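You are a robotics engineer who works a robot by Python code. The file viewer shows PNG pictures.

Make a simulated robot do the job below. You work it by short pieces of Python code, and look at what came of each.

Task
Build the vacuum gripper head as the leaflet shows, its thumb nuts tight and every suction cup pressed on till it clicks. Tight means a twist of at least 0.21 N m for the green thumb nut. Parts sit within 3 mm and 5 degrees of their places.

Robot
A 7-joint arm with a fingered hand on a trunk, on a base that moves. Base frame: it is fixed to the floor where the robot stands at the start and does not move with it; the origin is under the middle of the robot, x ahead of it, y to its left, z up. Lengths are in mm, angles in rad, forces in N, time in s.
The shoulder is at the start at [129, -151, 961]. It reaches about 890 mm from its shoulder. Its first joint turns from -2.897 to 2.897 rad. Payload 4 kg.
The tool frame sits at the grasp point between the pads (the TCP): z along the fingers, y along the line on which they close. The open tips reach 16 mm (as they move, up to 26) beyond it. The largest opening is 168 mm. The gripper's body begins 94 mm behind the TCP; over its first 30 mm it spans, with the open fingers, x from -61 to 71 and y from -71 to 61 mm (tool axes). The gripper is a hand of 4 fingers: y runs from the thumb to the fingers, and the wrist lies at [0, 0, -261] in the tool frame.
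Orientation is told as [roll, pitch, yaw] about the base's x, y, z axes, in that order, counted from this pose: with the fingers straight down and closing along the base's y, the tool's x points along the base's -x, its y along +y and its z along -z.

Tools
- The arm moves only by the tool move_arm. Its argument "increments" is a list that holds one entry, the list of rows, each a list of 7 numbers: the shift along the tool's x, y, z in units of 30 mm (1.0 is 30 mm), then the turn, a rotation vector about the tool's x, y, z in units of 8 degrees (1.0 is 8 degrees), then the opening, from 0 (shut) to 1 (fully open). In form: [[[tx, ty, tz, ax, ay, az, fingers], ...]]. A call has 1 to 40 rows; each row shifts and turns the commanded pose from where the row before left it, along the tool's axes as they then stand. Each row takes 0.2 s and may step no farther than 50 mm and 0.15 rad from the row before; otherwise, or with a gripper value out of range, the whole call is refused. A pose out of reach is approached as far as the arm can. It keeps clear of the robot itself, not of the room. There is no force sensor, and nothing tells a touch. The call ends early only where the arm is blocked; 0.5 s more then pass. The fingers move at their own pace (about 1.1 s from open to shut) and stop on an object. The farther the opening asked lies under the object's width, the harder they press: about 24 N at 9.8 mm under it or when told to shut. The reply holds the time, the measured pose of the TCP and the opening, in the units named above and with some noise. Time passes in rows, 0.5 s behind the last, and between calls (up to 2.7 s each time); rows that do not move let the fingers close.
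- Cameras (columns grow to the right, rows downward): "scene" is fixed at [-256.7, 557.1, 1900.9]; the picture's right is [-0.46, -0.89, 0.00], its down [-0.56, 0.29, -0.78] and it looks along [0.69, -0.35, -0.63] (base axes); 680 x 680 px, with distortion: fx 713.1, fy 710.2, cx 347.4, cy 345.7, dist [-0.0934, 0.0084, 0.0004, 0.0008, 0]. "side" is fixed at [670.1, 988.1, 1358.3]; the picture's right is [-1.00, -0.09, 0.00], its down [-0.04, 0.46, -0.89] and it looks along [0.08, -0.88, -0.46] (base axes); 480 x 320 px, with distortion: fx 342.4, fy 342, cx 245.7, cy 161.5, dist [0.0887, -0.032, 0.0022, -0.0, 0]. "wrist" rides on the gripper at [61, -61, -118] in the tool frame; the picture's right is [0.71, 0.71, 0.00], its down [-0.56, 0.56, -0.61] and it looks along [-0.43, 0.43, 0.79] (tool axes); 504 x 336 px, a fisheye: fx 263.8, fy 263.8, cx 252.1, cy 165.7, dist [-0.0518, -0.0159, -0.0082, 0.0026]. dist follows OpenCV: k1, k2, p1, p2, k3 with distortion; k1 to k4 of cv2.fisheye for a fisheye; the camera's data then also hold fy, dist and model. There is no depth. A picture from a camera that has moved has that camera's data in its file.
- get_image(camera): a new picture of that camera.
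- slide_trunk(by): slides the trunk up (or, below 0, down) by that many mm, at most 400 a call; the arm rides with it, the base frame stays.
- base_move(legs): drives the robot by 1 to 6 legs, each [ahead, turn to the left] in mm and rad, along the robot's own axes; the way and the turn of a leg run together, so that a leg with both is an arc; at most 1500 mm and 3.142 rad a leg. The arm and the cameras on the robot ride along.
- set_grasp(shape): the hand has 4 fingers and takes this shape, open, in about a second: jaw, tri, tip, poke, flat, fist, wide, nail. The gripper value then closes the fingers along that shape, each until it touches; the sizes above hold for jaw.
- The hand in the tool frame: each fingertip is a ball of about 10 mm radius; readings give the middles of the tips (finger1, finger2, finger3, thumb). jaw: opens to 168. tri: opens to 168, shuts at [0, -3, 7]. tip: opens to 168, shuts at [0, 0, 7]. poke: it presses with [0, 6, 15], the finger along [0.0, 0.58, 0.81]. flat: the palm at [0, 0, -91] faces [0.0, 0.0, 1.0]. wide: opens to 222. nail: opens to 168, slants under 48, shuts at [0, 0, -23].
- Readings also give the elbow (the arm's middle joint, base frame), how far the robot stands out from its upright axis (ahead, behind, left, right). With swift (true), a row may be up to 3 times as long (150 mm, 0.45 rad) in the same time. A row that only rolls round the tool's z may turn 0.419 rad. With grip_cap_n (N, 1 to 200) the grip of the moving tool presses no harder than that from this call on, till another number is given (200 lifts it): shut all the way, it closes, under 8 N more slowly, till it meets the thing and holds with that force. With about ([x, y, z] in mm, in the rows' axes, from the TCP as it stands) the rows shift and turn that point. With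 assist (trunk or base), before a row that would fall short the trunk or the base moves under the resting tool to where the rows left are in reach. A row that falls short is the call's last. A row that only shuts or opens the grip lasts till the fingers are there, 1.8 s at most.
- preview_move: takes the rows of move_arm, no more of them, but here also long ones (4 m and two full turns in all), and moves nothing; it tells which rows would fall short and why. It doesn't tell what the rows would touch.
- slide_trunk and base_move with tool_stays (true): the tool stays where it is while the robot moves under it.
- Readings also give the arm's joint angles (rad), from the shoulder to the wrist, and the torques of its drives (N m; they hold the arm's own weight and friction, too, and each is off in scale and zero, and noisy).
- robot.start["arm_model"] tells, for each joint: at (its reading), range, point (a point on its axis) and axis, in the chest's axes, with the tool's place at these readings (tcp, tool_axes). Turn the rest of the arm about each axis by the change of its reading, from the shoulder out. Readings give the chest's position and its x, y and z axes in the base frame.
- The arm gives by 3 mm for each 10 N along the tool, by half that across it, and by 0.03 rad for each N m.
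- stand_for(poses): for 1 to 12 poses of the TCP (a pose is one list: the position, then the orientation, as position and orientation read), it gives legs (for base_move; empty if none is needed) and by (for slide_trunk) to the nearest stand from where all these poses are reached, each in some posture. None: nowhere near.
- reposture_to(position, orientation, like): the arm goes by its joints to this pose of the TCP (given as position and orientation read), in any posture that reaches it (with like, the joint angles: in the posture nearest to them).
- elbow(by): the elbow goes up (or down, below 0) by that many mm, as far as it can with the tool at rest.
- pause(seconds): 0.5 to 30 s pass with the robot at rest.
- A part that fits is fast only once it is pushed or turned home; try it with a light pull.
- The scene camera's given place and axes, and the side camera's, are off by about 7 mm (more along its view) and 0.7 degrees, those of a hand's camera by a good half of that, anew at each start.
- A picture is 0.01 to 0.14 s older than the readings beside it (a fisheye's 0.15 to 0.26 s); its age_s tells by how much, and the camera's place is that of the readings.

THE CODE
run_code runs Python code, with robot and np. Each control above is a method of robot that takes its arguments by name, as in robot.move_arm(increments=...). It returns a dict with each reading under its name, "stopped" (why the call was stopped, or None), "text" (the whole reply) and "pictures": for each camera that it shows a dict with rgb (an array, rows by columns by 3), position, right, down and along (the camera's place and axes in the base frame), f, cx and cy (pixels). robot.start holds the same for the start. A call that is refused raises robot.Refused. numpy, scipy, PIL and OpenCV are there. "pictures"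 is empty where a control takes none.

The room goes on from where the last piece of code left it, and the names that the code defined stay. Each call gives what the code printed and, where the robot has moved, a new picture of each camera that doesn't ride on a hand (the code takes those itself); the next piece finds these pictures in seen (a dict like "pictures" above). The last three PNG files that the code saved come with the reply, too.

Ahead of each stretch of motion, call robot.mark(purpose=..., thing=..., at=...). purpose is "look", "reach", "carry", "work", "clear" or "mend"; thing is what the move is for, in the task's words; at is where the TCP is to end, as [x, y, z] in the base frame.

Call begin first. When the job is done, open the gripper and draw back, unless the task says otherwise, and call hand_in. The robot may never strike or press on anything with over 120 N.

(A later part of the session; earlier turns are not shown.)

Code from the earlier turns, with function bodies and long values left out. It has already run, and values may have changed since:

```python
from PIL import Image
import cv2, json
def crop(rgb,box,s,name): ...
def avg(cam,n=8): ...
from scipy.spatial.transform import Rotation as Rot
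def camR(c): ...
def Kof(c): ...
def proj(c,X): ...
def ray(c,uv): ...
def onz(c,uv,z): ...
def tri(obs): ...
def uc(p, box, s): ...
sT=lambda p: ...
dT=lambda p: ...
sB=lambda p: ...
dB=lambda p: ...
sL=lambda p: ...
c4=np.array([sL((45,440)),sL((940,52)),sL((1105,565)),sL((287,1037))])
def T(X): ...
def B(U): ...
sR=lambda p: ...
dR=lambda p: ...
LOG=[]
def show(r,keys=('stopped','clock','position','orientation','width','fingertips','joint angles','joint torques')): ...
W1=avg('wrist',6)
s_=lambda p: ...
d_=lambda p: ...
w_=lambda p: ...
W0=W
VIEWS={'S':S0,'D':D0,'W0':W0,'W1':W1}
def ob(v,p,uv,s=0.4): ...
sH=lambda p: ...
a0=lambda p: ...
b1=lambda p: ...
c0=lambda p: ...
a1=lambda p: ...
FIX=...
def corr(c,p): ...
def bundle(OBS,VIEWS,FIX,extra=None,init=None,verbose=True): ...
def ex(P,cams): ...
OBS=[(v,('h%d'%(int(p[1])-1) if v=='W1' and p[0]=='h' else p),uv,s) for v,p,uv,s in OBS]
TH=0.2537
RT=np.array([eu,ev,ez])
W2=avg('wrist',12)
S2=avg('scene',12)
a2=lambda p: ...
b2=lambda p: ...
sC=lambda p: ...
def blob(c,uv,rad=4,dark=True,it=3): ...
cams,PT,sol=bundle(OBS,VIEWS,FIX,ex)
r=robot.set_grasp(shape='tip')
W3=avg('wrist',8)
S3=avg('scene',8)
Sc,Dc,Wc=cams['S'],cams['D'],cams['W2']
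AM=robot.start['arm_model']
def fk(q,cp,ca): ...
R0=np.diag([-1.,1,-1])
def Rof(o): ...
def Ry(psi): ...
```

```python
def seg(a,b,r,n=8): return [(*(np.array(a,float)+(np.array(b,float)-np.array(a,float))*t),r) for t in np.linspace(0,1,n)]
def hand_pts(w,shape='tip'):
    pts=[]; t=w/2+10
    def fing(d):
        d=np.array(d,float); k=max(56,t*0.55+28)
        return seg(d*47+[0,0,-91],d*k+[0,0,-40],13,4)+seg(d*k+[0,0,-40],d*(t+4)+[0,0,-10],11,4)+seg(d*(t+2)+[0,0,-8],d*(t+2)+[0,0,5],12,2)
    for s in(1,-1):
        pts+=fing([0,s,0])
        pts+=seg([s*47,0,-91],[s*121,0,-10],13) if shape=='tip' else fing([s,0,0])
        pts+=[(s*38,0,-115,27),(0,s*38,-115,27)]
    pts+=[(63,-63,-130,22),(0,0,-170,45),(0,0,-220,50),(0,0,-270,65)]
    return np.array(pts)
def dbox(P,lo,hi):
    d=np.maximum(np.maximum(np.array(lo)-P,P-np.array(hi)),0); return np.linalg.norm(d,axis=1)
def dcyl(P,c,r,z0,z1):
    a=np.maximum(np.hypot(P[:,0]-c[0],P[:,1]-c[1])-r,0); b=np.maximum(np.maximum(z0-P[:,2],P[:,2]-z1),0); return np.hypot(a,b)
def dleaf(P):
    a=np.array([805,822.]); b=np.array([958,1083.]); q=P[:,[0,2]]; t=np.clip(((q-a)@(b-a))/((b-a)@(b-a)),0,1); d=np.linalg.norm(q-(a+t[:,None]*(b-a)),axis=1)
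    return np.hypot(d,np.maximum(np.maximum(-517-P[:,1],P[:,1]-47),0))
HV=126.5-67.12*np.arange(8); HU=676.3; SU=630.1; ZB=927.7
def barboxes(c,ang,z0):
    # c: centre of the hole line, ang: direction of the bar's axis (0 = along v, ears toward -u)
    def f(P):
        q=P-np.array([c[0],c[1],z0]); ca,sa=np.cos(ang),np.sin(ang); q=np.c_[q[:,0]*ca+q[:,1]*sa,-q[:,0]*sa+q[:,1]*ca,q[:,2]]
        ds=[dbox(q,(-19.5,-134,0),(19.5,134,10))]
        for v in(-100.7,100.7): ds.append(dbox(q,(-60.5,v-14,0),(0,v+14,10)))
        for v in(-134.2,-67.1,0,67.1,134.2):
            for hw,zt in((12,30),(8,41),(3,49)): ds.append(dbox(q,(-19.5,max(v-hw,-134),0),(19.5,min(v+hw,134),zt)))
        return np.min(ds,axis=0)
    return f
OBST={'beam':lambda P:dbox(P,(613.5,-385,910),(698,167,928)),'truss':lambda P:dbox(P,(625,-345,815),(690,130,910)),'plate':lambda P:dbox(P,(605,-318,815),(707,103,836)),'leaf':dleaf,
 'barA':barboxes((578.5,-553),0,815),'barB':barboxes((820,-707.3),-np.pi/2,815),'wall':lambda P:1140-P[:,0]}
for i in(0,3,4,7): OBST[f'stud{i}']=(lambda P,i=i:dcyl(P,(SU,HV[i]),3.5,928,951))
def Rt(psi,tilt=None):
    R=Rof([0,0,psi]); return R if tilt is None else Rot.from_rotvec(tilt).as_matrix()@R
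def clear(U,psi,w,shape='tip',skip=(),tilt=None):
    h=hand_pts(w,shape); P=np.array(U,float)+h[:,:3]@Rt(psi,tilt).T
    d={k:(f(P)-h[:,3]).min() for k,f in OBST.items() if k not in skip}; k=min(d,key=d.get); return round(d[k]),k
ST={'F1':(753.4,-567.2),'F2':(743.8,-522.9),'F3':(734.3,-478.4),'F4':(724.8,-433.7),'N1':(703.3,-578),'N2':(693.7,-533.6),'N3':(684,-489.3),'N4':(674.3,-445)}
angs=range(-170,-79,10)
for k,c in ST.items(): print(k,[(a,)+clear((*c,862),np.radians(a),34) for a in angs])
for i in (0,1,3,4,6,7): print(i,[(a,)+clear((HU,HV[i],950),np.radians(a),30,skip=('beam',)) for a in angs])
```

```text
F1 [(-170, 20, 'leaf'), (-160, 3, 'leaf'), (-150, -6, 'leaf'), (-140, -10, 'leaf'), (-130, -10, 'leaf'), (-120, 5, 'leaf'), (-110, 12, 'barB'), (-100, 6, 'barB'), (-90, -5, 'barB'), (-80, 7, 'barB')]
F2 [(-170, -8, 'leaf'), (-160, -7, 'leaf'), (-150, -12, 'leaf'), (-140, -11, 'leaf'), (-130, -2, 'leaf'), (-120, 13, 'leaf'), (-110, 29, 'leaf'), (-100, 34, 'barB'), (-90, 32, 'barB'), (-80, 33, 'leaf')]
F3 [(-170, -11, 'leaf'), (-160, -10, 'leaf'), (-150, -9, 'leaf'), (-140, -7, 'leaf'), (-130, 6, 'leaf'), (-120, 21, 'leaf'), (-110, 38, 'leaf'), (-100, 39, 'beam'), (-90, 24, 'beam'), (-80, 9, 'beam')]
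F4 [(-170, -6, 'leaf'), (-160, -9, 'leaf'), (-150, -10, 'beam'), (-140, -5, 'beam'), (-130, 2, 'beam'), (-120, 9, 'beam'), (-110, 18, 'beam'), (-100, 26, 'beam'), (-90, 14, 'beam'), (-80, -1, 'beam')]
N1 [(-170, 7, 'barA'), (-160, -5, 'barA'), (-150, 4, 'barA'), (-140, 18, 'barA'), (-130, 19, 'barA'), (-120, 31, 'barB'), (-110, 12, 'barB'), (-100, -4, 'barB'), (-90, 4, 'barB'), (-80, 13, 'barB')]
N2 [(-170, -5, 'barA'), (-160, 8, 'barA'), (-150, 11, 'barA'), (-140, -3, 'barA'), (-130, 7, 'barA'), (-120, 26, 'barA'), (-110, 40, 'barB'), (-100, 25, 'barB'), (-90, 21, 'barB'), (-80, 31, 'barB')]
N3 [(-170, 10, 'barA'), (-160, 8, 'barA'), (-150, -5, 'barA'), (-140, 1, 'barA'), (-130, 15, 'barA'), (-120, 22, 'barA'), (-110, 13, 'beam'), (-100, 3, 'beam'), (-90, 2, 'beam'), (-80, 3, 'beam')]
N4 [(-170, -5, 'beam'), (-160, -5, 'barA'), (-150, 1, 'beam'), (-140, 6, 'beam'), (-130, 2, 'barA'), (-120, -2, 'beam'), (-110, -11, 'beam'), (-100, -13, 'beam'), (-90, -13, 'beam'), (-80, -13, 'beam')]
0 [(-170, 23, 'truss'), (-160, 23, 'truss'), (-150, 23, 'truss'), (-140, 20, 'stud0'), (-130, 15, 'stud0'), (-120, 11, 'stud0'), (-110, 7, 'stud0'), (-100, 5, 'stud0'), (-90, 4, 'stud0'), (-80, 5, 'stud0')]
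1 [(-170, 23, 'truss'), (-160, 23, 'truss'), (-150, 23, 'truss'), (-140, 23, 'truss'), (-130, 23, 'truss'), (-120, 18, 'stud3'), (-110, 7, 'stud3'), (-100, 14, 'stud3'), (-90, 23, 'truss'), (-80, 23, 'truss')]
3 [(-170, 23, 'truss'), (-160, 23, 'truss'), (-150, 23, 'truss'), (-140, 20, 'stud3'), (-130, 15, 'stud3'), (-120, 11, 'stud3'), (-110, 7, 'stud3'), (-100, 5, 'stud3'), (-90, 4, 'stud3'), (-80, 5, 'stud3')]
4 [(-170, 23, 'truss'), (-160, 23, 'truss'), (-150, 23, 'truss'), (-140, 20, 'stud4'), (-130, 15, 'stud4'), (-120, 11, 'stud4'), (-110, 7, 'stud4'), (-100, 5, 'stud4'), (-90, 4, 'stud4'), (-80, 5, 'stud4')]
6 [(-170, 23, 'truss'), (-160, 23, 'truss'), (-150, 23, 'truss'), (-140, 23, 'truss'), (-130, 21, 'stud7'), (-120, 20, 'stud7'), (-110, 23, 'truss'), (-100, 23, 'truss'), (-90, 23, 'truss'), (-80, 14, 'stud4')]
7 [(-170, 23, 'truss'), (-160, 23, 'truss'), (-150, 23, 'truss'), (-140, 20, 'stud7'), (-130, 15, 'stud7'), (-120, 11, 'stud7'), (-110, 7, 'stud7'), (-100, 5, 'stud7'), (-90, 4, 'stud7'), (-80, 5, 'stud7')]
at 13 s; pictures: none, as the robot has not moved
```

```python
from scipy.spatial.transform import Slerp
rad=np.radians
CMD={'p':T([700.75,-398.7,1186.6]),'R':Rt(0.2515-TH),'w':168.}
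SHAPE=['tip']
def plan(wps,start=None):
    # wps: dicts p (table frame), R or psi, w, v (mm a row), b (blend radius at this point)
    s=start or CMD; K=[dict(p=s['p'].copy(),R=s['R'],w=s['w'],v=45,b=0,om=.14)]
    for w in wps:
        l=K[-1]; K.append(dict(p=np.array(w.get('p',l['p']),float),R=w['R'] if 'R' in w else (Rt(w['psi']) if 'psi' in w else l['R']),w=w.get('w',l['w']),v=w.get('v',45),b=w.get('b',0),om=w.get('om',.14)))
    n=len(K)-1; L=[np.linalg.norm(K[i+1]['p']-K[i]['p']) for i in range(n)]
    ts=np.linspace(0,n,n*200+1); Ps=[];Rs=[];Ws=[];Vs=[];Os=[]
    rv=[Rot.from_matrix(K[i]['R'].T@K[i+1]['R']).as_rotvec() for i in range(n)]
    for t in ts:
        i=min(int(t),n-1); f=t-i; p=K[i]['p']*(1-f)+K[i+1]['p']*f
        for j in(i,i+1):
            if 0<j<n and K[j]['b']>0 and min(L[j-1],L[j])>1e-6:
                b=min(K[j]['b'],L[j-1]*.5,L[j]*.5); d=(t-j)*(L[j] if t>=j else L[j-1])
                if abs(d)<b:
                    a=(K[j]['p']-K[j-1]['p'])/L[j-1]; c=(K[j+1]['p']-K[j]['p'])/L[j]; u=(d+b)/(2*b)
                    p=(1-u)**2*(K[j]['p']-a*b)+2*u*(1-u)*K[j]['p']+u*u*(K[j]['p']+c*b)
        Ps.append(p); Rs.append((i,f)); Ws.append(K[i]['w']*(1-f)+K[i+1]['w']*f); Vs.append(K[i+1]['v']); Os.append(K[i+1]['om'])
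    Ps=np.array(Ps); dp=np.linalg.norm(np.diff(Ps,axis=0),axis=1); da=np.array([np.linalg.norm(rv[min(int(t),n-1)])/200 for t in ts[:-1]+1e-9])
    dt=np.maximum.reduce([dp/np.array(Vs[:-1]),da/np.array(Os[:-1]),np.abs(np.diff(Ws))/28,np.full(len(dp),1e-6)])
    # ease: limit the change of speed
    ds=np.maximum(np.maximum(dp,da*300),1e-6); sp=ds/dt; acc=22.
    sp[0]=min(sp[0],12); sp[-1]=min(sp[-1],8)
    for i in range(1,len(sp)): sp[i]=min(sp[i],np.sqrt(sp[i-1]**2+2*acc*ds[i])) if ds[i-1]>1e-5 else min(sp[i],12)
    for i in range(len(sp)-2,-1,-1): sp[i]=min(sp[i],np.sqrt(sp[i+1]**2+2*acc*ds[i])) if ds[i+1]>1e-5 else min(sp[i],8)
    tt=np.r_[0,np.cumsum(ds/sp)]; N=max(1,int(np.ceil(tt[-1]-0.05))); out=[]
    for k in range(1,N+1):
        t=np.interp(tt[-1]*k/N,tt,ts); i=min(int(t),n-1); f=t-i
        out.append(dict(p=np.array([np.interp(t,ts,Ps[:,a]) for a in range(3)]),R=K[i]['R']@Rot.from_rotvec(rv[i]*f).as_matrix(),w=K[i]['w']*(1-f)+K[i+1]['w']*f))
    return out
def torows(ps,start=None):
    c=start or CMD; rows=[]
    for q in ps:
        t=c['R'].T@(q['p']-c['p'])/30; a=Rot.from_matrix(c['R'].T@q['R']).as_rotvec()/rad(8)
        rows.append([float(x) for x in(*t,*a,np.clip(q['w']/168,0,1))]); c=q
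    return rows
def pathclear(ps,skip=()):
    best=(999,None,None)
    for i,q in enumerate(ps):
        h=hand_pts(q['w'],SHAPE[0]); P=q['p']+h[:,:3]@q['R'].T
        for k,f in OBST.items():
            if k not in skip:
                d=(f(P)-h[:,3]).min()
                if d<best[0]: best=(round(float(d),1),k,i)
    return best
def meas(r): return T(r['position']), RT@Rof(r['orientation'])
def run(ps,quiet=False,**kw):
    global R_
    for i in range(0,len(ps),40):
        part=ps[i:i+40]; R_=robot.move_arm(increments=[torows(part)],**kw); LOG.append(R_)
        CMD.update(p=part[-1]['p'].copy(),R=part[-1]['R'].copy(),w=part[-1]['w'])
        p,Rm=meas(R_)
        if R_['stopped'] or not quiet:
            print(f"t={R_['clock']} rows={len(part)} cmd={CMD['p']} err={p-CMD['p']} rot={Rot.from_matrix(Rm@CMD['R'].T).as_rotvec()*1000} w={R_['width']} tips={R_['fingertips']} q={R_['joint angles']} tq={R_['joint torques']} trunk={R_['trunk travel left (down, up)'][1]}")
        if R_['stopped']:
            print(R_['text']); raise RuntimeError('stopped')
    return R_
def go(wps,quiet=False,**kw): return run(plan(wps),quiet,**kw)
def mark(purpose,thing,U): robot.mark(purpose=purpose,thing=thing,at=[round(float(x),1) for x in B(U)])
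def pv(ps): print(len(ps),pathclear(ps),robot.preview_move(increments=[torows(ps[:40])])['text'])
PS=rad(-115)
ps=plan([dict(p=(680,-537,985),psi=PS,w=36,b=40),dict(p=(693.7,-533.6,900))])
pv(ps); print(np.array(torows(ps)))
```

```text
18 (46.2, 'beam', 16) every row is in reach
fingertips at the last pose, as now bent (base frame): [[827.0, -223.0, 910.0], [897.0, -358.0, 893.0], [784.0, -461.0, 910.0], [714.0, -325.0, 893.0]]
[[-0.11  0.03  0.22  0.    0.    0.46  0.97]
 [-0.21  0.07  0.42  0.    0.    0.9   0.93]
 [-0.22  0.1   0.46  0.    0.    0.98  0.87]
 [-0.2   0.13  0.46  0.    0.    0.98  0.82]
 [-0.18  0.15  0.46  0.    0.    0.98  0.76]
 [-0.16  0.18  0.46  0.    0.    0.98  0.71]
 [-0.13  0.2   0.46  0.    0.    0.98  0.66]
 [-0.1   0.21  0.46  0.    0.    0.98  0.6 ]
 [-0.07  0.23  0.46  0.    0.    0.98  0.55]
 [-0.04  0.23  0.46  0.    0.    0.98  0.5 ]
 [-0.01  0.24  0.46  0.    0.    0.98  0.44]
 [ 0.02  0.24  0.46  0.    0.    0.98  0.39]
 [ 0.05  0.23  0.46  0.    0.    0.98  0.34]
 [ 0.08  0.2   0.46  0.    0.    0.98  0.28]
 [ 0.09  0.16  0.47  0.    0.    0.98  0.23]
 [ 0.18  0.25  1.12  0.    0.    0.3   0.21]
 [ 0.13  0.17  1.24  0.    0.    0.    0.21]
 [ 0.06  0.07  0.58  0.    0.    0.    0.21]]
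at 13 s; pictures: scene, side
```

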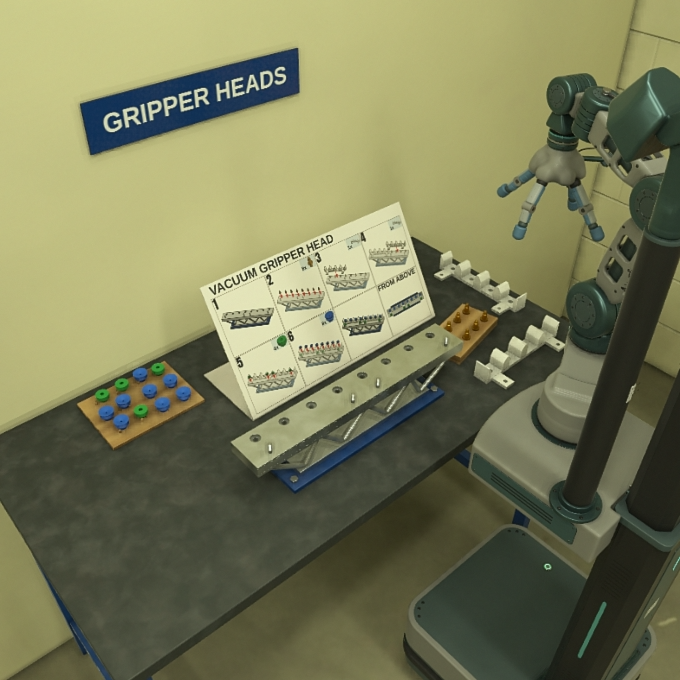

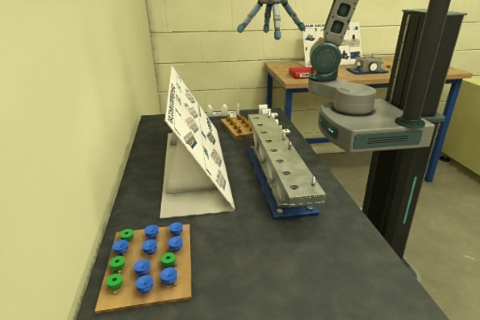

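```python
mark('reach','brass stem',(693.7,-533.6,900))
run(ps)
W4=avg('wrist',8)
crop(W4['rgb'],(0,0,504,336),3,'a.png')
S4=avg('scene',6); crop(S4['rgb'],(420,210,560,380),7,'b.png')
Rn=Rof(R_['orientation']); print(Rn.T@(W4['position']-np.array(R_['position'])))
```

```text
t=17.0 rows=18 cmd=[ 693.7 -533.6  900. ] err=[0.23 0.16 0.  ] rot=[-3.14  0.36  3.43] w=35.0 tips=[[123.5, -0.2, -11.9], [0.2, 25.0, 6.4], [-122.2, 0.1, -12.3], [0.5, -27.4, 6.7]] q=[0.681, -0.398, 0.07, 2.384, 0.003, 0.688, 0.148] tq=[0.07, -0.25, -7.62, -4.91, -0.07, -0.06, -0.04] trunk=5.0
[  59.54  -60.83 -118.04]
at 17 s; pictures: scene, side, a.png, b.png
```

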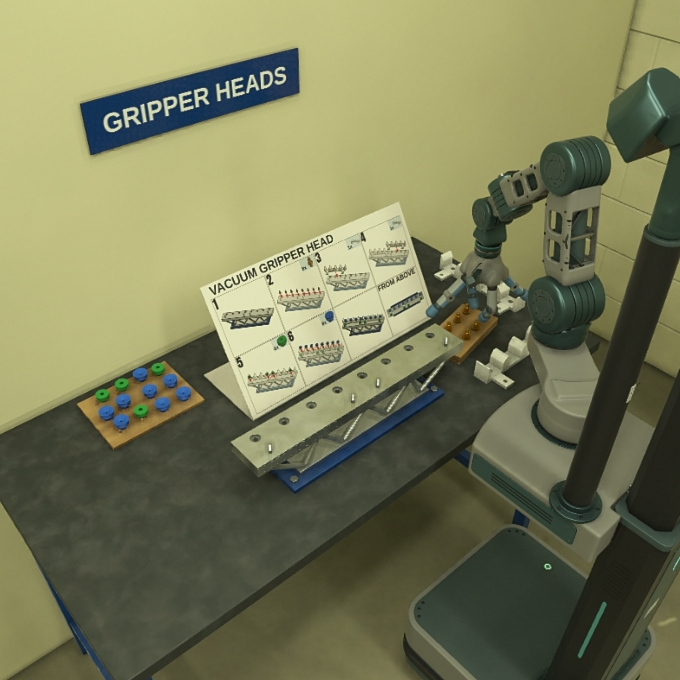

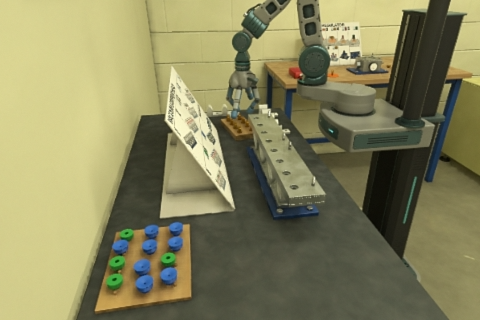

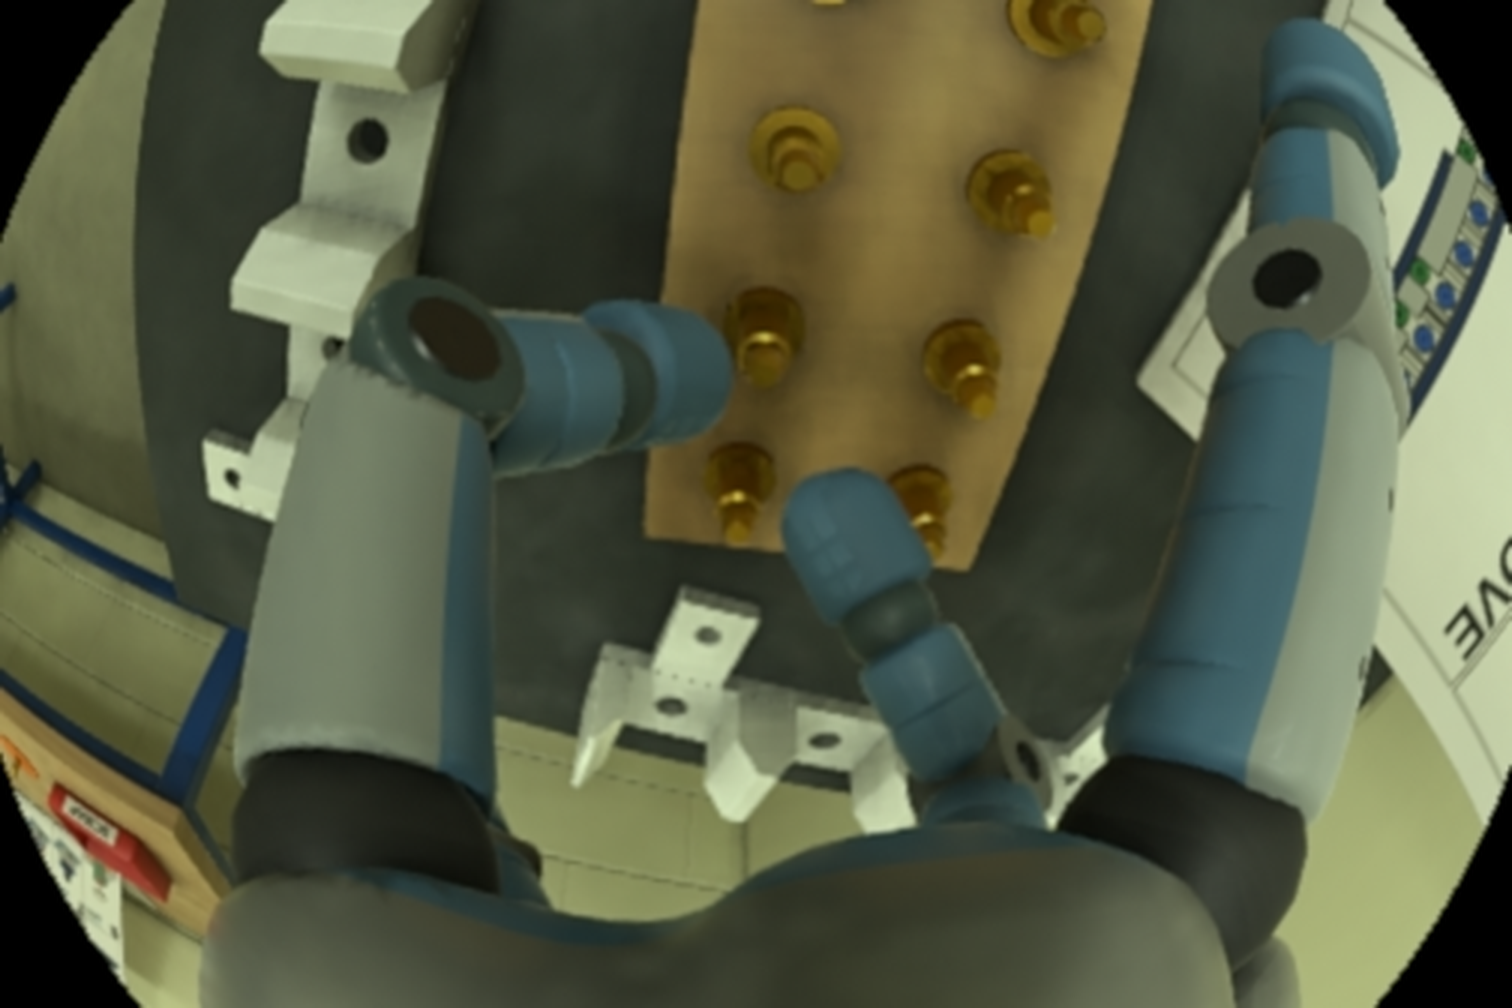

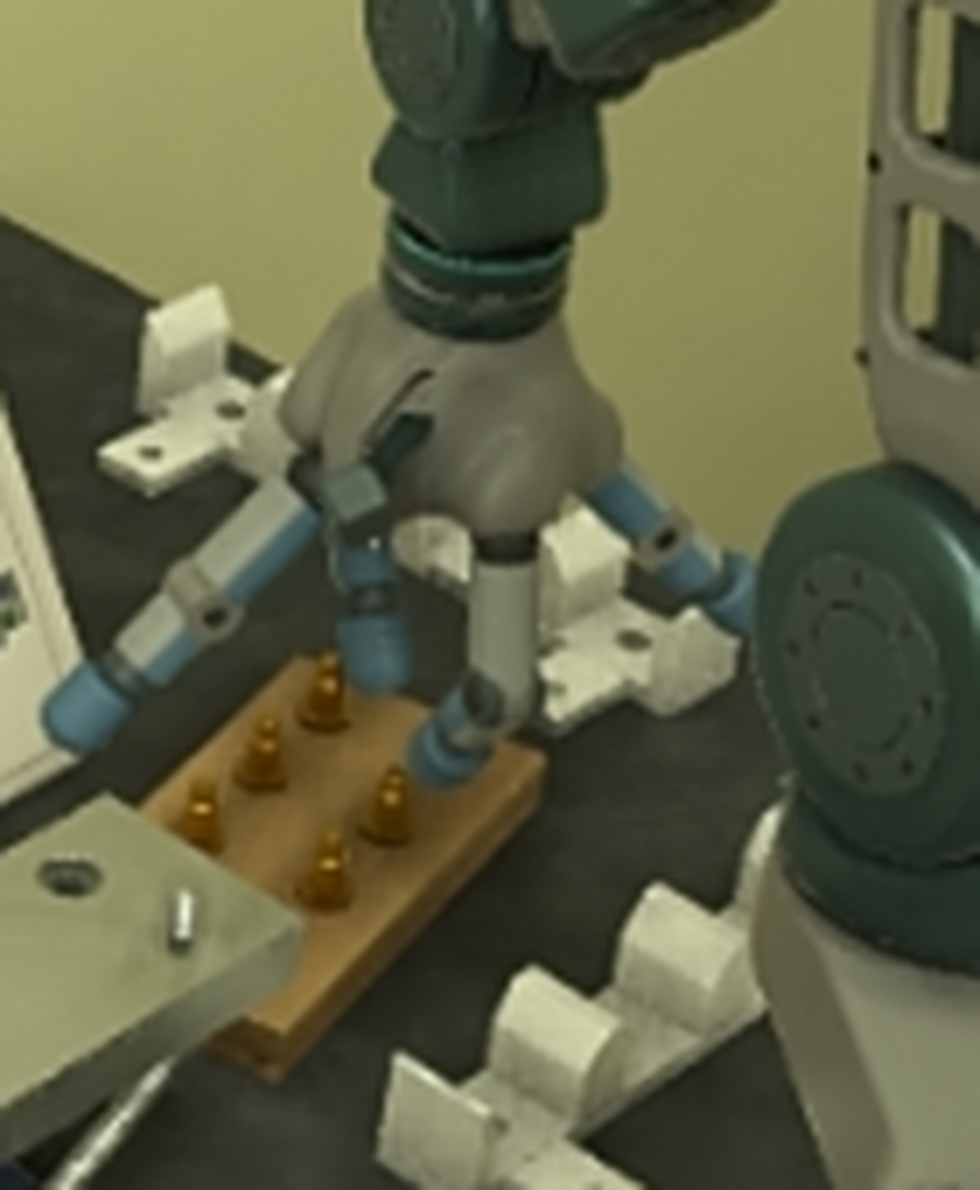

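```python
def over(c,box,s,name,pts=(),lines=(),img=None,gain=1.0):
    rgb=c['f64'] if 'f64' in c else c['rgb']
    im=Image.fromarray(np.clip(rgb*gain,0,255).astype(np.uint8)).crop(box); im=np.array(im.resize((int(im.width*s),int(im.height*s)),Image.LANCZOS))
    cv=lambda uv:((np.atleast_2d(uv)-np.array(box[:2])+0.5)*s-0.5)
    for X in pts:
        for q in cv(proj(c,X)): cv2.drawMarker(im,(int(round(q[0])),int(round(q[1]))),(255,0,0),cv2.MARKER_CROSS,9,1)
    for L in lines:
        col=(255,0,255)
        if isinstance(L,tuple): L,col=L
        q=cv(proj(c,L)); cv2.polylines(im,[np.round(q*16).astype(np.int32)],False,col,1,cv2.LINE_AA,4)
    Image.fromarray(im).save(name)
def circ(C,r,n=40,R=None):
    t=np.linspace(0,2*np.pi,n+1); P=np.c_[np.cos(t),np.sin(t),0*t]*r
    return np.array(C,float)+(P if R is None else P@R.T)
def sph(c,C,r):
    d=np.array(C)-c['position']; L=np.linalg.norm(d); d=d/L; a=np.cross(d,[0.3,0.2,1]); a/=np.linalg.norm(a); b=np.cross(d,a)
    return circ(np.array(C)-d*r*r/L,r*np.sqrt(1-(r/L)**2),R=np.c_[a,b,d])
xw=sol.x[12:18]
c=corr(W4,xw)
L=[]
for k,s in ST.items():
    L+=[circ(B([*s,838.5]),9),circ(B([*s,865]),3.5)]
Rn=Rof(R_['orientation']); p=np.array(R_['position'])
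for t in R_['fingertips']: L.append((sph(c,p+Rn@np.array(t),10),(0,255,255)))
over(c,(180,20,380,230),7,'a.png',lines=L,gain=1.3)
over(c,(180,20,380,230),7,'b.png',gain=1.3)
```

```text
at 17 s; pictures: a.png, b.png
```

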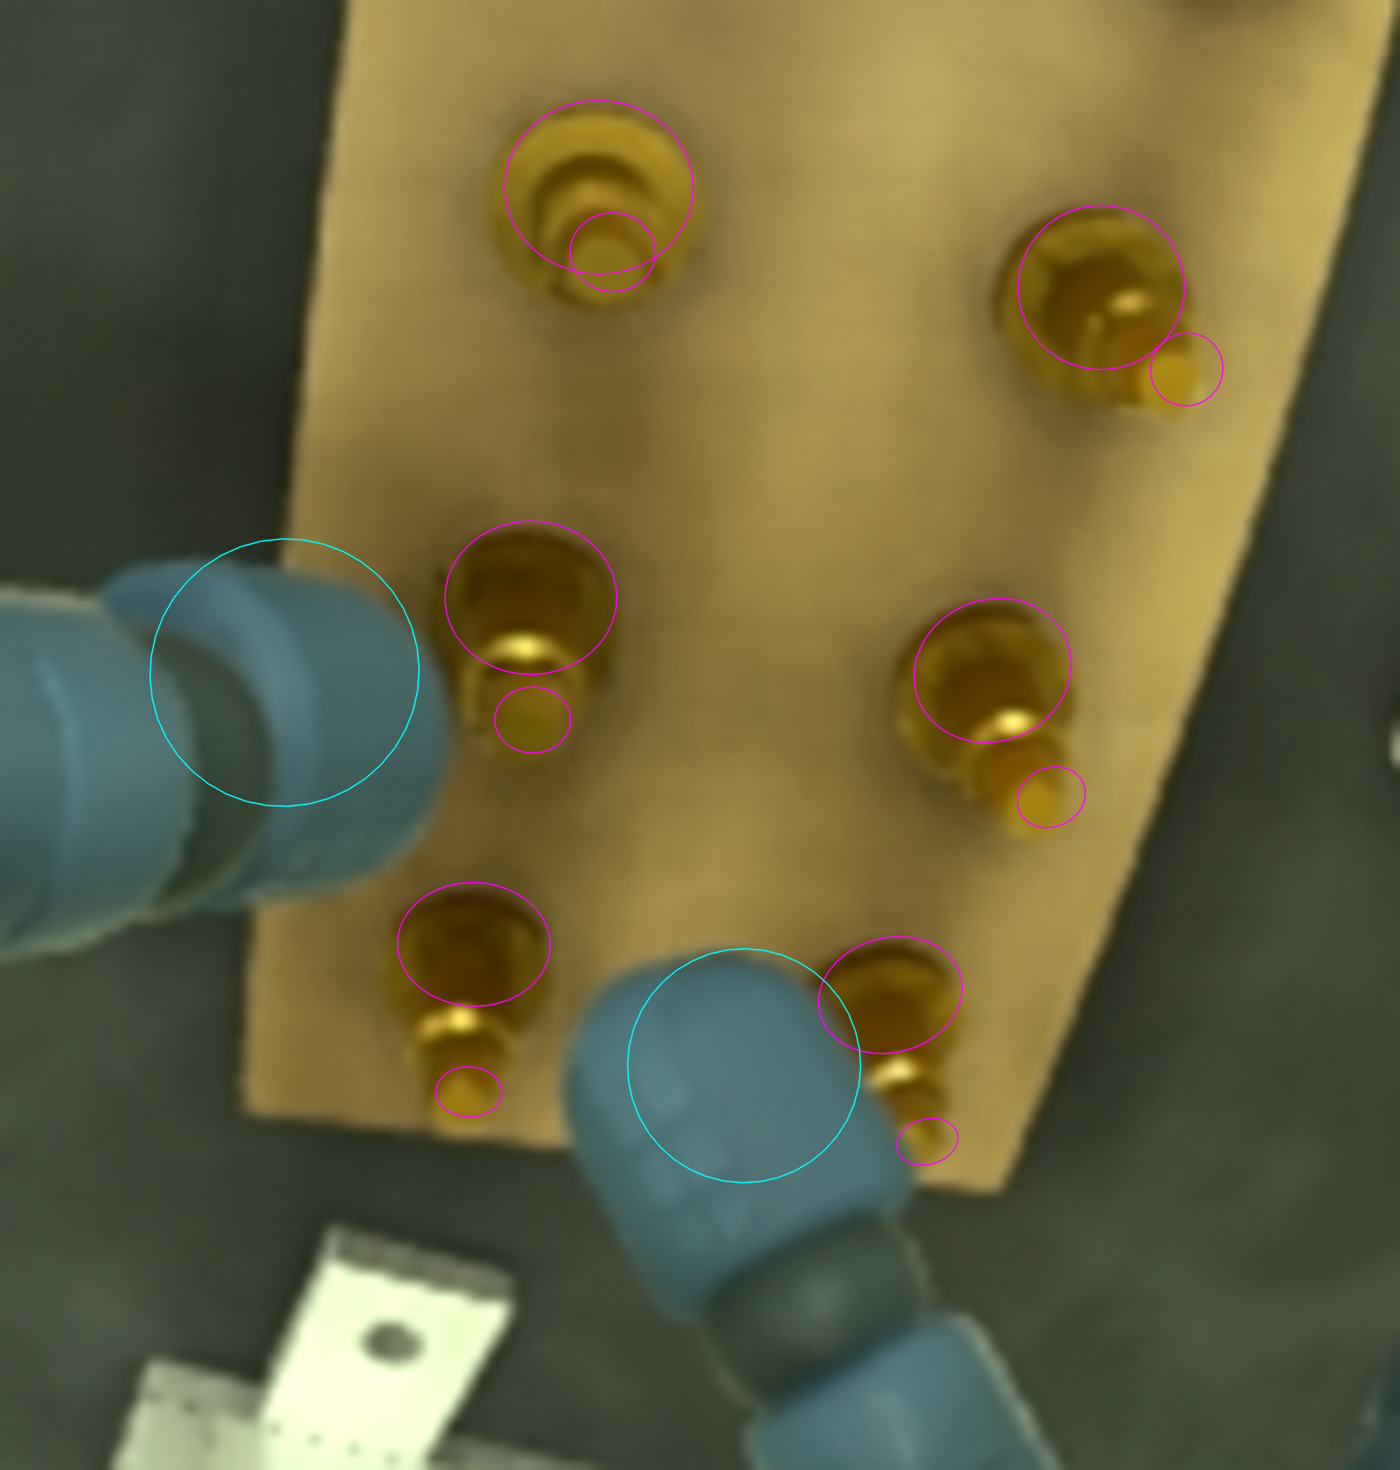

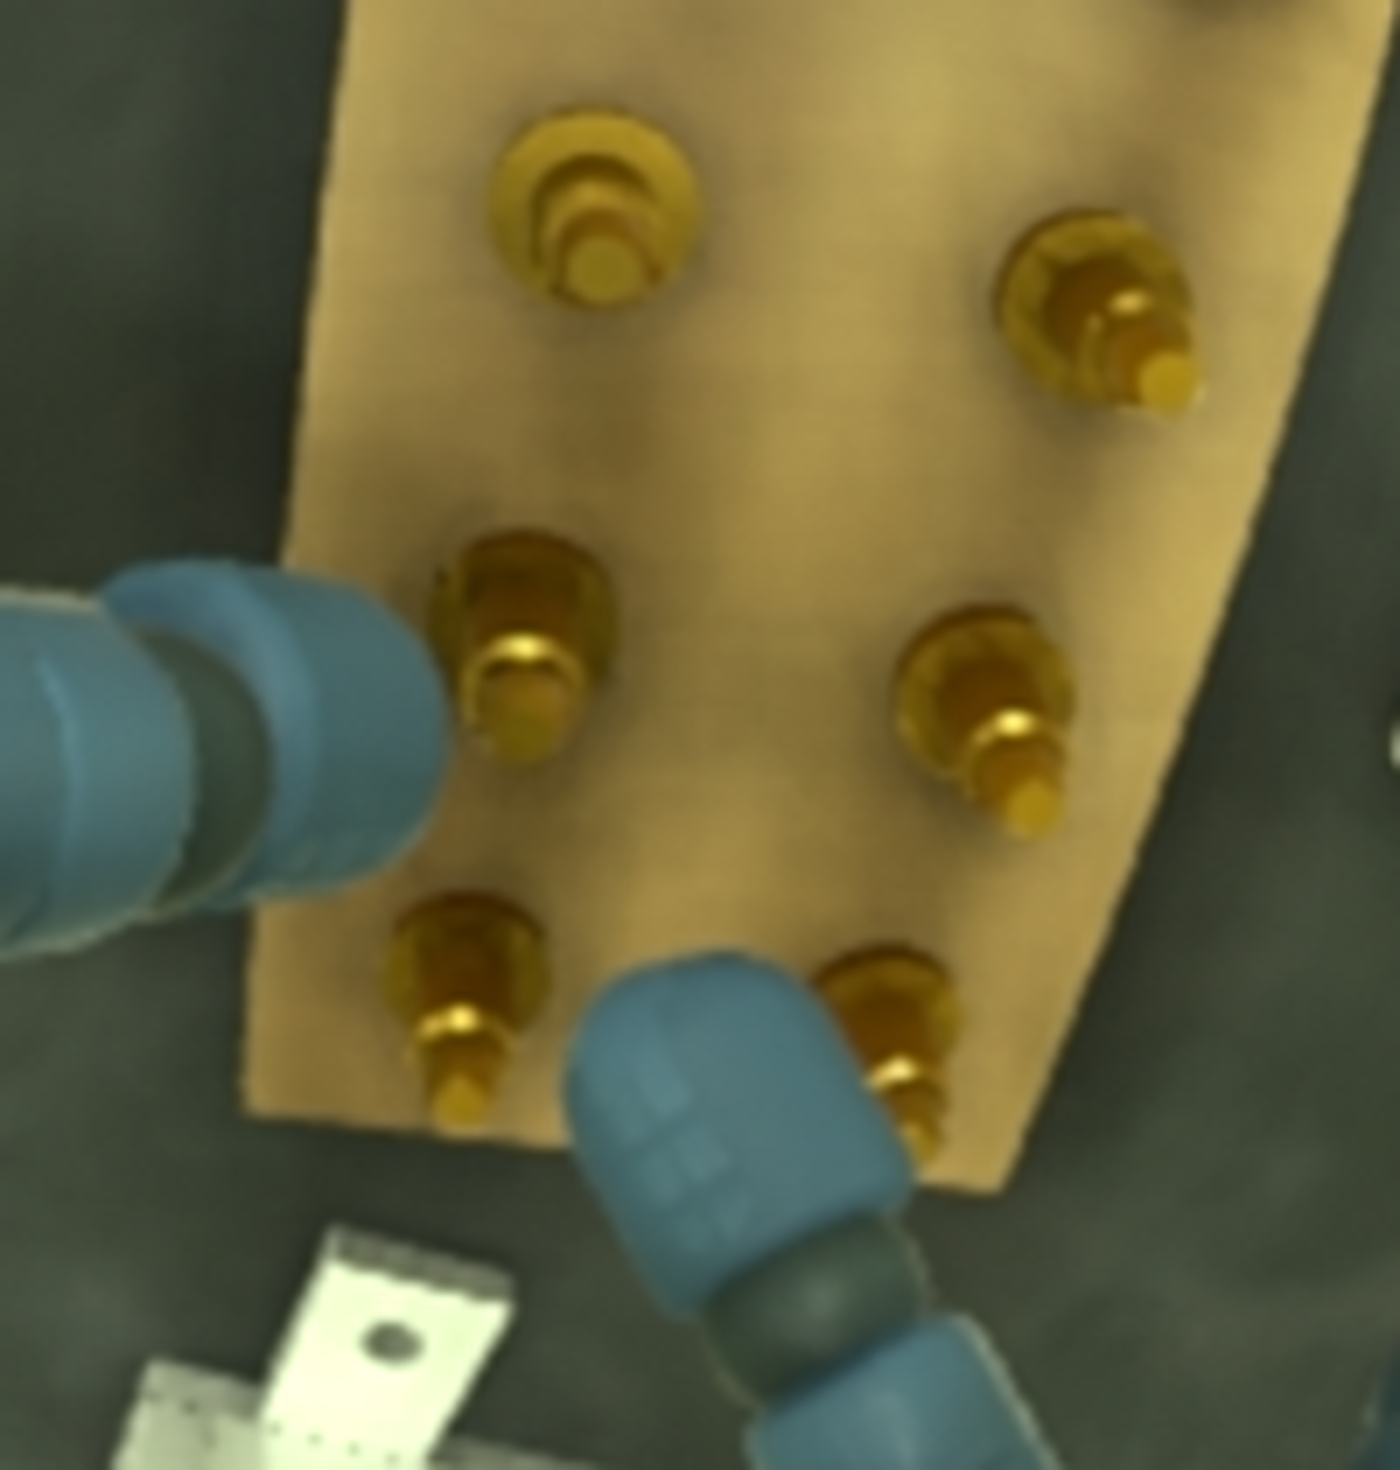

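```python
# wrist views are now placed from the TCP reading and a nominal mount; the adjustment finds the mount's error
HE_R=np.array([[0.7071,0.7071,0],[-0.5584,0.5584,-0.6135],[-0.4338,0.4338,0.7897]]); HE_p=np.array([61,-61,-118.])
def fromtool(w,p,R):
    q=dict(w); q['position']=p+R@HE_p; q['right'],q['down'],q['along']=HE_R@R.T; return q
def fromread(w,r): return fromtool(w,np.array(r['position']),Rof(r['orientation']))
RAW={'W0':(W0,robot.start),'W1':(W1,LOG[0]),'W2':(W2,LOG[2]),'W4':(W4,LOG[4])}
a4=lambda p:uc(p,(180,20),7)
OBS=[o for o in OBS if not(o[0]=='S' and o[1][0]=='s')]
for k,p in dict(sN3=(604,268),sN2=(522,730),sN1=(461,1102),sF3=(1168,381),sF2=(1033,807)).items(): ob('W4',k,a4(p),.3)
for k,p in dict(sF1=(517,143),sF2=(372,285),sF3=(223,425),sN1=(806,255),sN2=(664,403),sN3=(519,547)).items(): ob('S',k,sC(p),.5)
for k,p in dict(trayc2=(243,1113),trayc1=(1003,1192)).items(): ob('W4',k,a4(p),.5)
for k,p,rr in [('Be2',(708,635),6),('Bh4',(671,706),7),('Bh3',(825,740),7),('Ae2',(233,478),5),('Ah2',(367,140),9)]:
    print(k,blob(W4,w_(p),rr),proj(c,PT[k]) if k in PT else '')
ob('W4','LBR',w_((1137,381)),.6)
over(c,(60,0,310,280),5,'a.png',pts=[PT[k] for k in PT if k[0] in 'AB' or k=='LBR'])
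```

```text
Be2 [235.39 211.37] [[235.82 210.29]]
Bh4 [223.3  234.91] [[223.95 233.83]]
Bh3 [274.2  246.42] 
Ae2 [ 76.96 158.89] [[ 78.15 158.11]]
Ah2 [122.38  46.27] [[123.12  44.54]]
at 17 s; pictures: a.png
```

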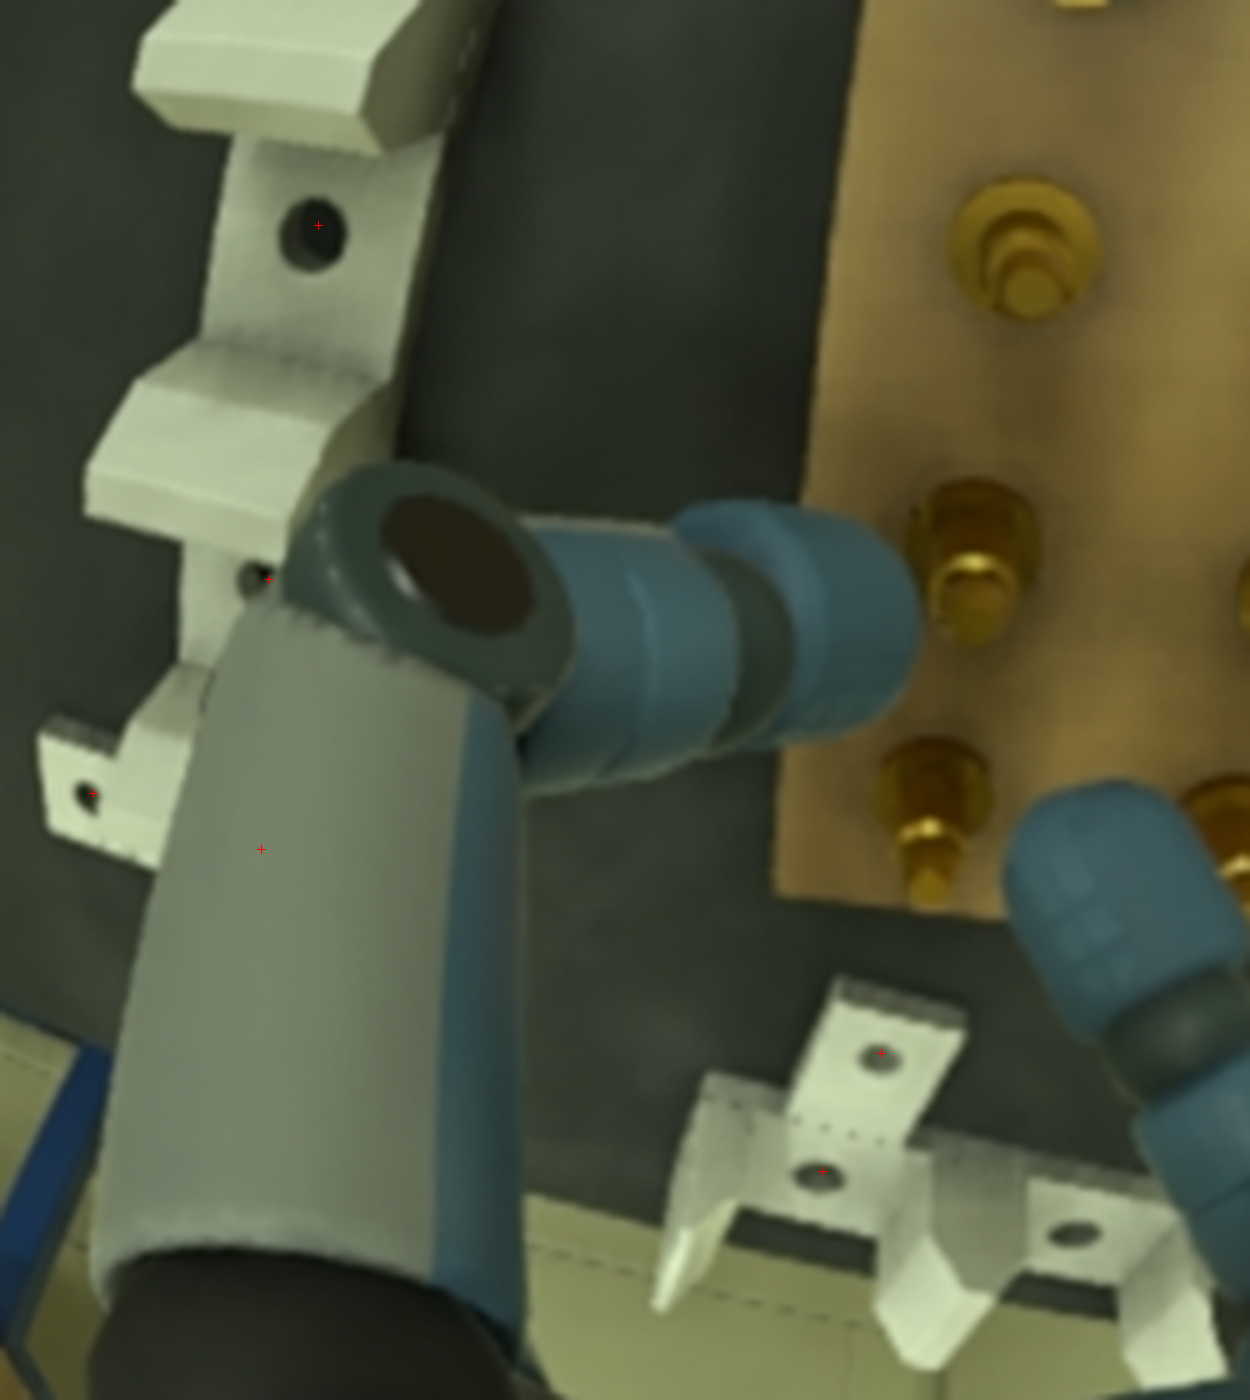

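```python
a5=lambda p:uc(p,(60,0),5)
for k,p in dict(Be2=(880,1058),Bh4=(819,1177),Bh3=(1074,1234),Ah2=(312,235)).items(): ob('W4',k,a5(p),.3)
ob('W4','Ae2',a5((88,797)),.5)
def ex(P,cams):
    out=[]
    for ks,s in(([f'h{i}' for i in range(1,9)]+['bc1','bc2','bc3'],.3),(['Ae1','Ae2','Be1','Be2','Bh4','Bh3','Ah4','Ah2','Ah3'],.4),(['g1','g2','g3','g4'],.5),(['sN1','sN2','sN3','sF1','sF2','sF3'],.2),(['trayc1','trayc2','trayc3'],.5)):
        z=np.array([P[k][2] for k in ks if k in P]); out+=list((z-z.mean())/s)
    return out
for mode in('given','read'):
    for k,(w,x) in RAW.items(): VIEWS[k]=w if mode=='given' else fromread(w,x)
    cams,PT,sol=bundle(OBS,VIEWS,FIX,ex); print(mode,sol.cost,'\n',sol.x[18:42].reshape(-1,6)*[1,1,1,1000,1000,1000])
for k,v in PT.items():
    if k[0] in 'hsAB' or 'tray' in k: print(k,T(v))
Rn=Rof(R_['orientation']); print('cam in tool',Rn.T@(cams['W4']['position']-np.array(R_['position'])))
```

```text
S [-4.66  3.52 -2.24] [ 0.57 -0.42  0.52]
D [-0.27  1.58  4.54] [ 0.23  0.16 -0.12]
W [-1.21 -0.83  4.41] [0.37 0.04 0.24]
S rms 0.19 []
D rms 0.18 []
W0 rms 0.17 []
W1 rms 0.3 []
W2 rms 0.21 []
W4 rms 0.11 []
given 25.86042382992882 
 [[-0.09  0.49  0.29  1.24 -0.22 -1.  ]
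 [ 0.52 -0.27  0.14 -0.31 -0.42  0.12]
 [-0.67  0.07 -0.45  0.25  0.66  2.03]
 [ 0.07 -0.39  0.21 -0.04  0.12 -0.16]]
S [-3.31  3.02 -1.32] [ 0.56 -0.34  0.42]
D [-2.18  0.53  4.01] [ 0.27  0.12 -0.19]
W [-0.58 -0.01  4.3 ] [0.41 0.07 0.17]
S rms 0.17 []
D rms 0.18 []
W0 rms 0.16 []
W1 rms 0.3 []
W2 rms 0.21 []
W4 rms 0.11 []
read 25.227211935036788 
 [[ 0.28  0.03 -0.17  0.16 -0.72  0.06]
 [ 0.2   0.21  0.31  0.61  0.58 -1.38]
 [-0.25  0.33 -0.43  0.74 -0.03  2.66]
 [-0.31 -0.59  0.49 -0.33  0.41 -0.38]]
Ae1 [ 533.55 -451.55  825.89]
Ae2 [ 533.1  -652.55  825.95]
Ah2 [ 579.27 -519.    825.99]
Ah3 [ 579.24 -585.76  825.93]
Ah4 [ 579.11 -652.37  825.96]
Be1 [ 921.28 -661.69  825.92]
Be2 [ 719.93 -659.37  825.78]
Bh3 [ 786.38 -706.63  825.95]
Bh4 [ 719.37 -705.48  826.02]
h1 [677.47 125.81 928.45]
h2 [677.51  58.58 928.55]
h3 [677.38  -8.05 928.44]
h4 [677.26 -75.47 928.44]
h5 [ 677.14 -142.33  928.46]
h6 [ 677.11 -209.34  928.41]
h7 [ 677.02 -276.34  928.4 ]
h8 [ 676.79 -343.18  928.46]
sF1 [ 750.73 -565.29  865.53]
sF2 [ 742.6  -522.28  865.52]
sF3 [ 733.34 -478.27  865.51]
sN1 [ 703.27 -576.8   865.55]
sN2 [ 693.62 -532.48  865.53]
sN3 [ 684.43 -488.76  865.54]
trayc1 [ 783.14 -587.92  840.08]
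trayc2 [ 684.63 -608.92  840.11]
trayc3 [ 645.01 -422.37  840.1 ]
cam in tool [  58.62  -59.89 -113.85]
at 17 s; pictures: none, as the robot has not moved
```

```python
c=cams['W4']; L=[]
for k in('sN1','sN2','sN3','sF1','sF2','sF3'):
    X=PT[k]
    for z,rr,col in((840,10,(255,0,0)),(842.5,10,(255,0,255)),(842.5,5.75,(0,255,0)),(855,5.75,(0,255,255)),(865.5,2.8,(255,255,255))): L.append((circ([X[0],X[1],z],rr),col))
over(c,(230,25,365,150),10,'a.png',lines=L,gain=1.6)
over(c,(230,25,365,150),10,'b.png',gain=1.8)
```

```text
at 17 s; pictures: a.png, b.png
```

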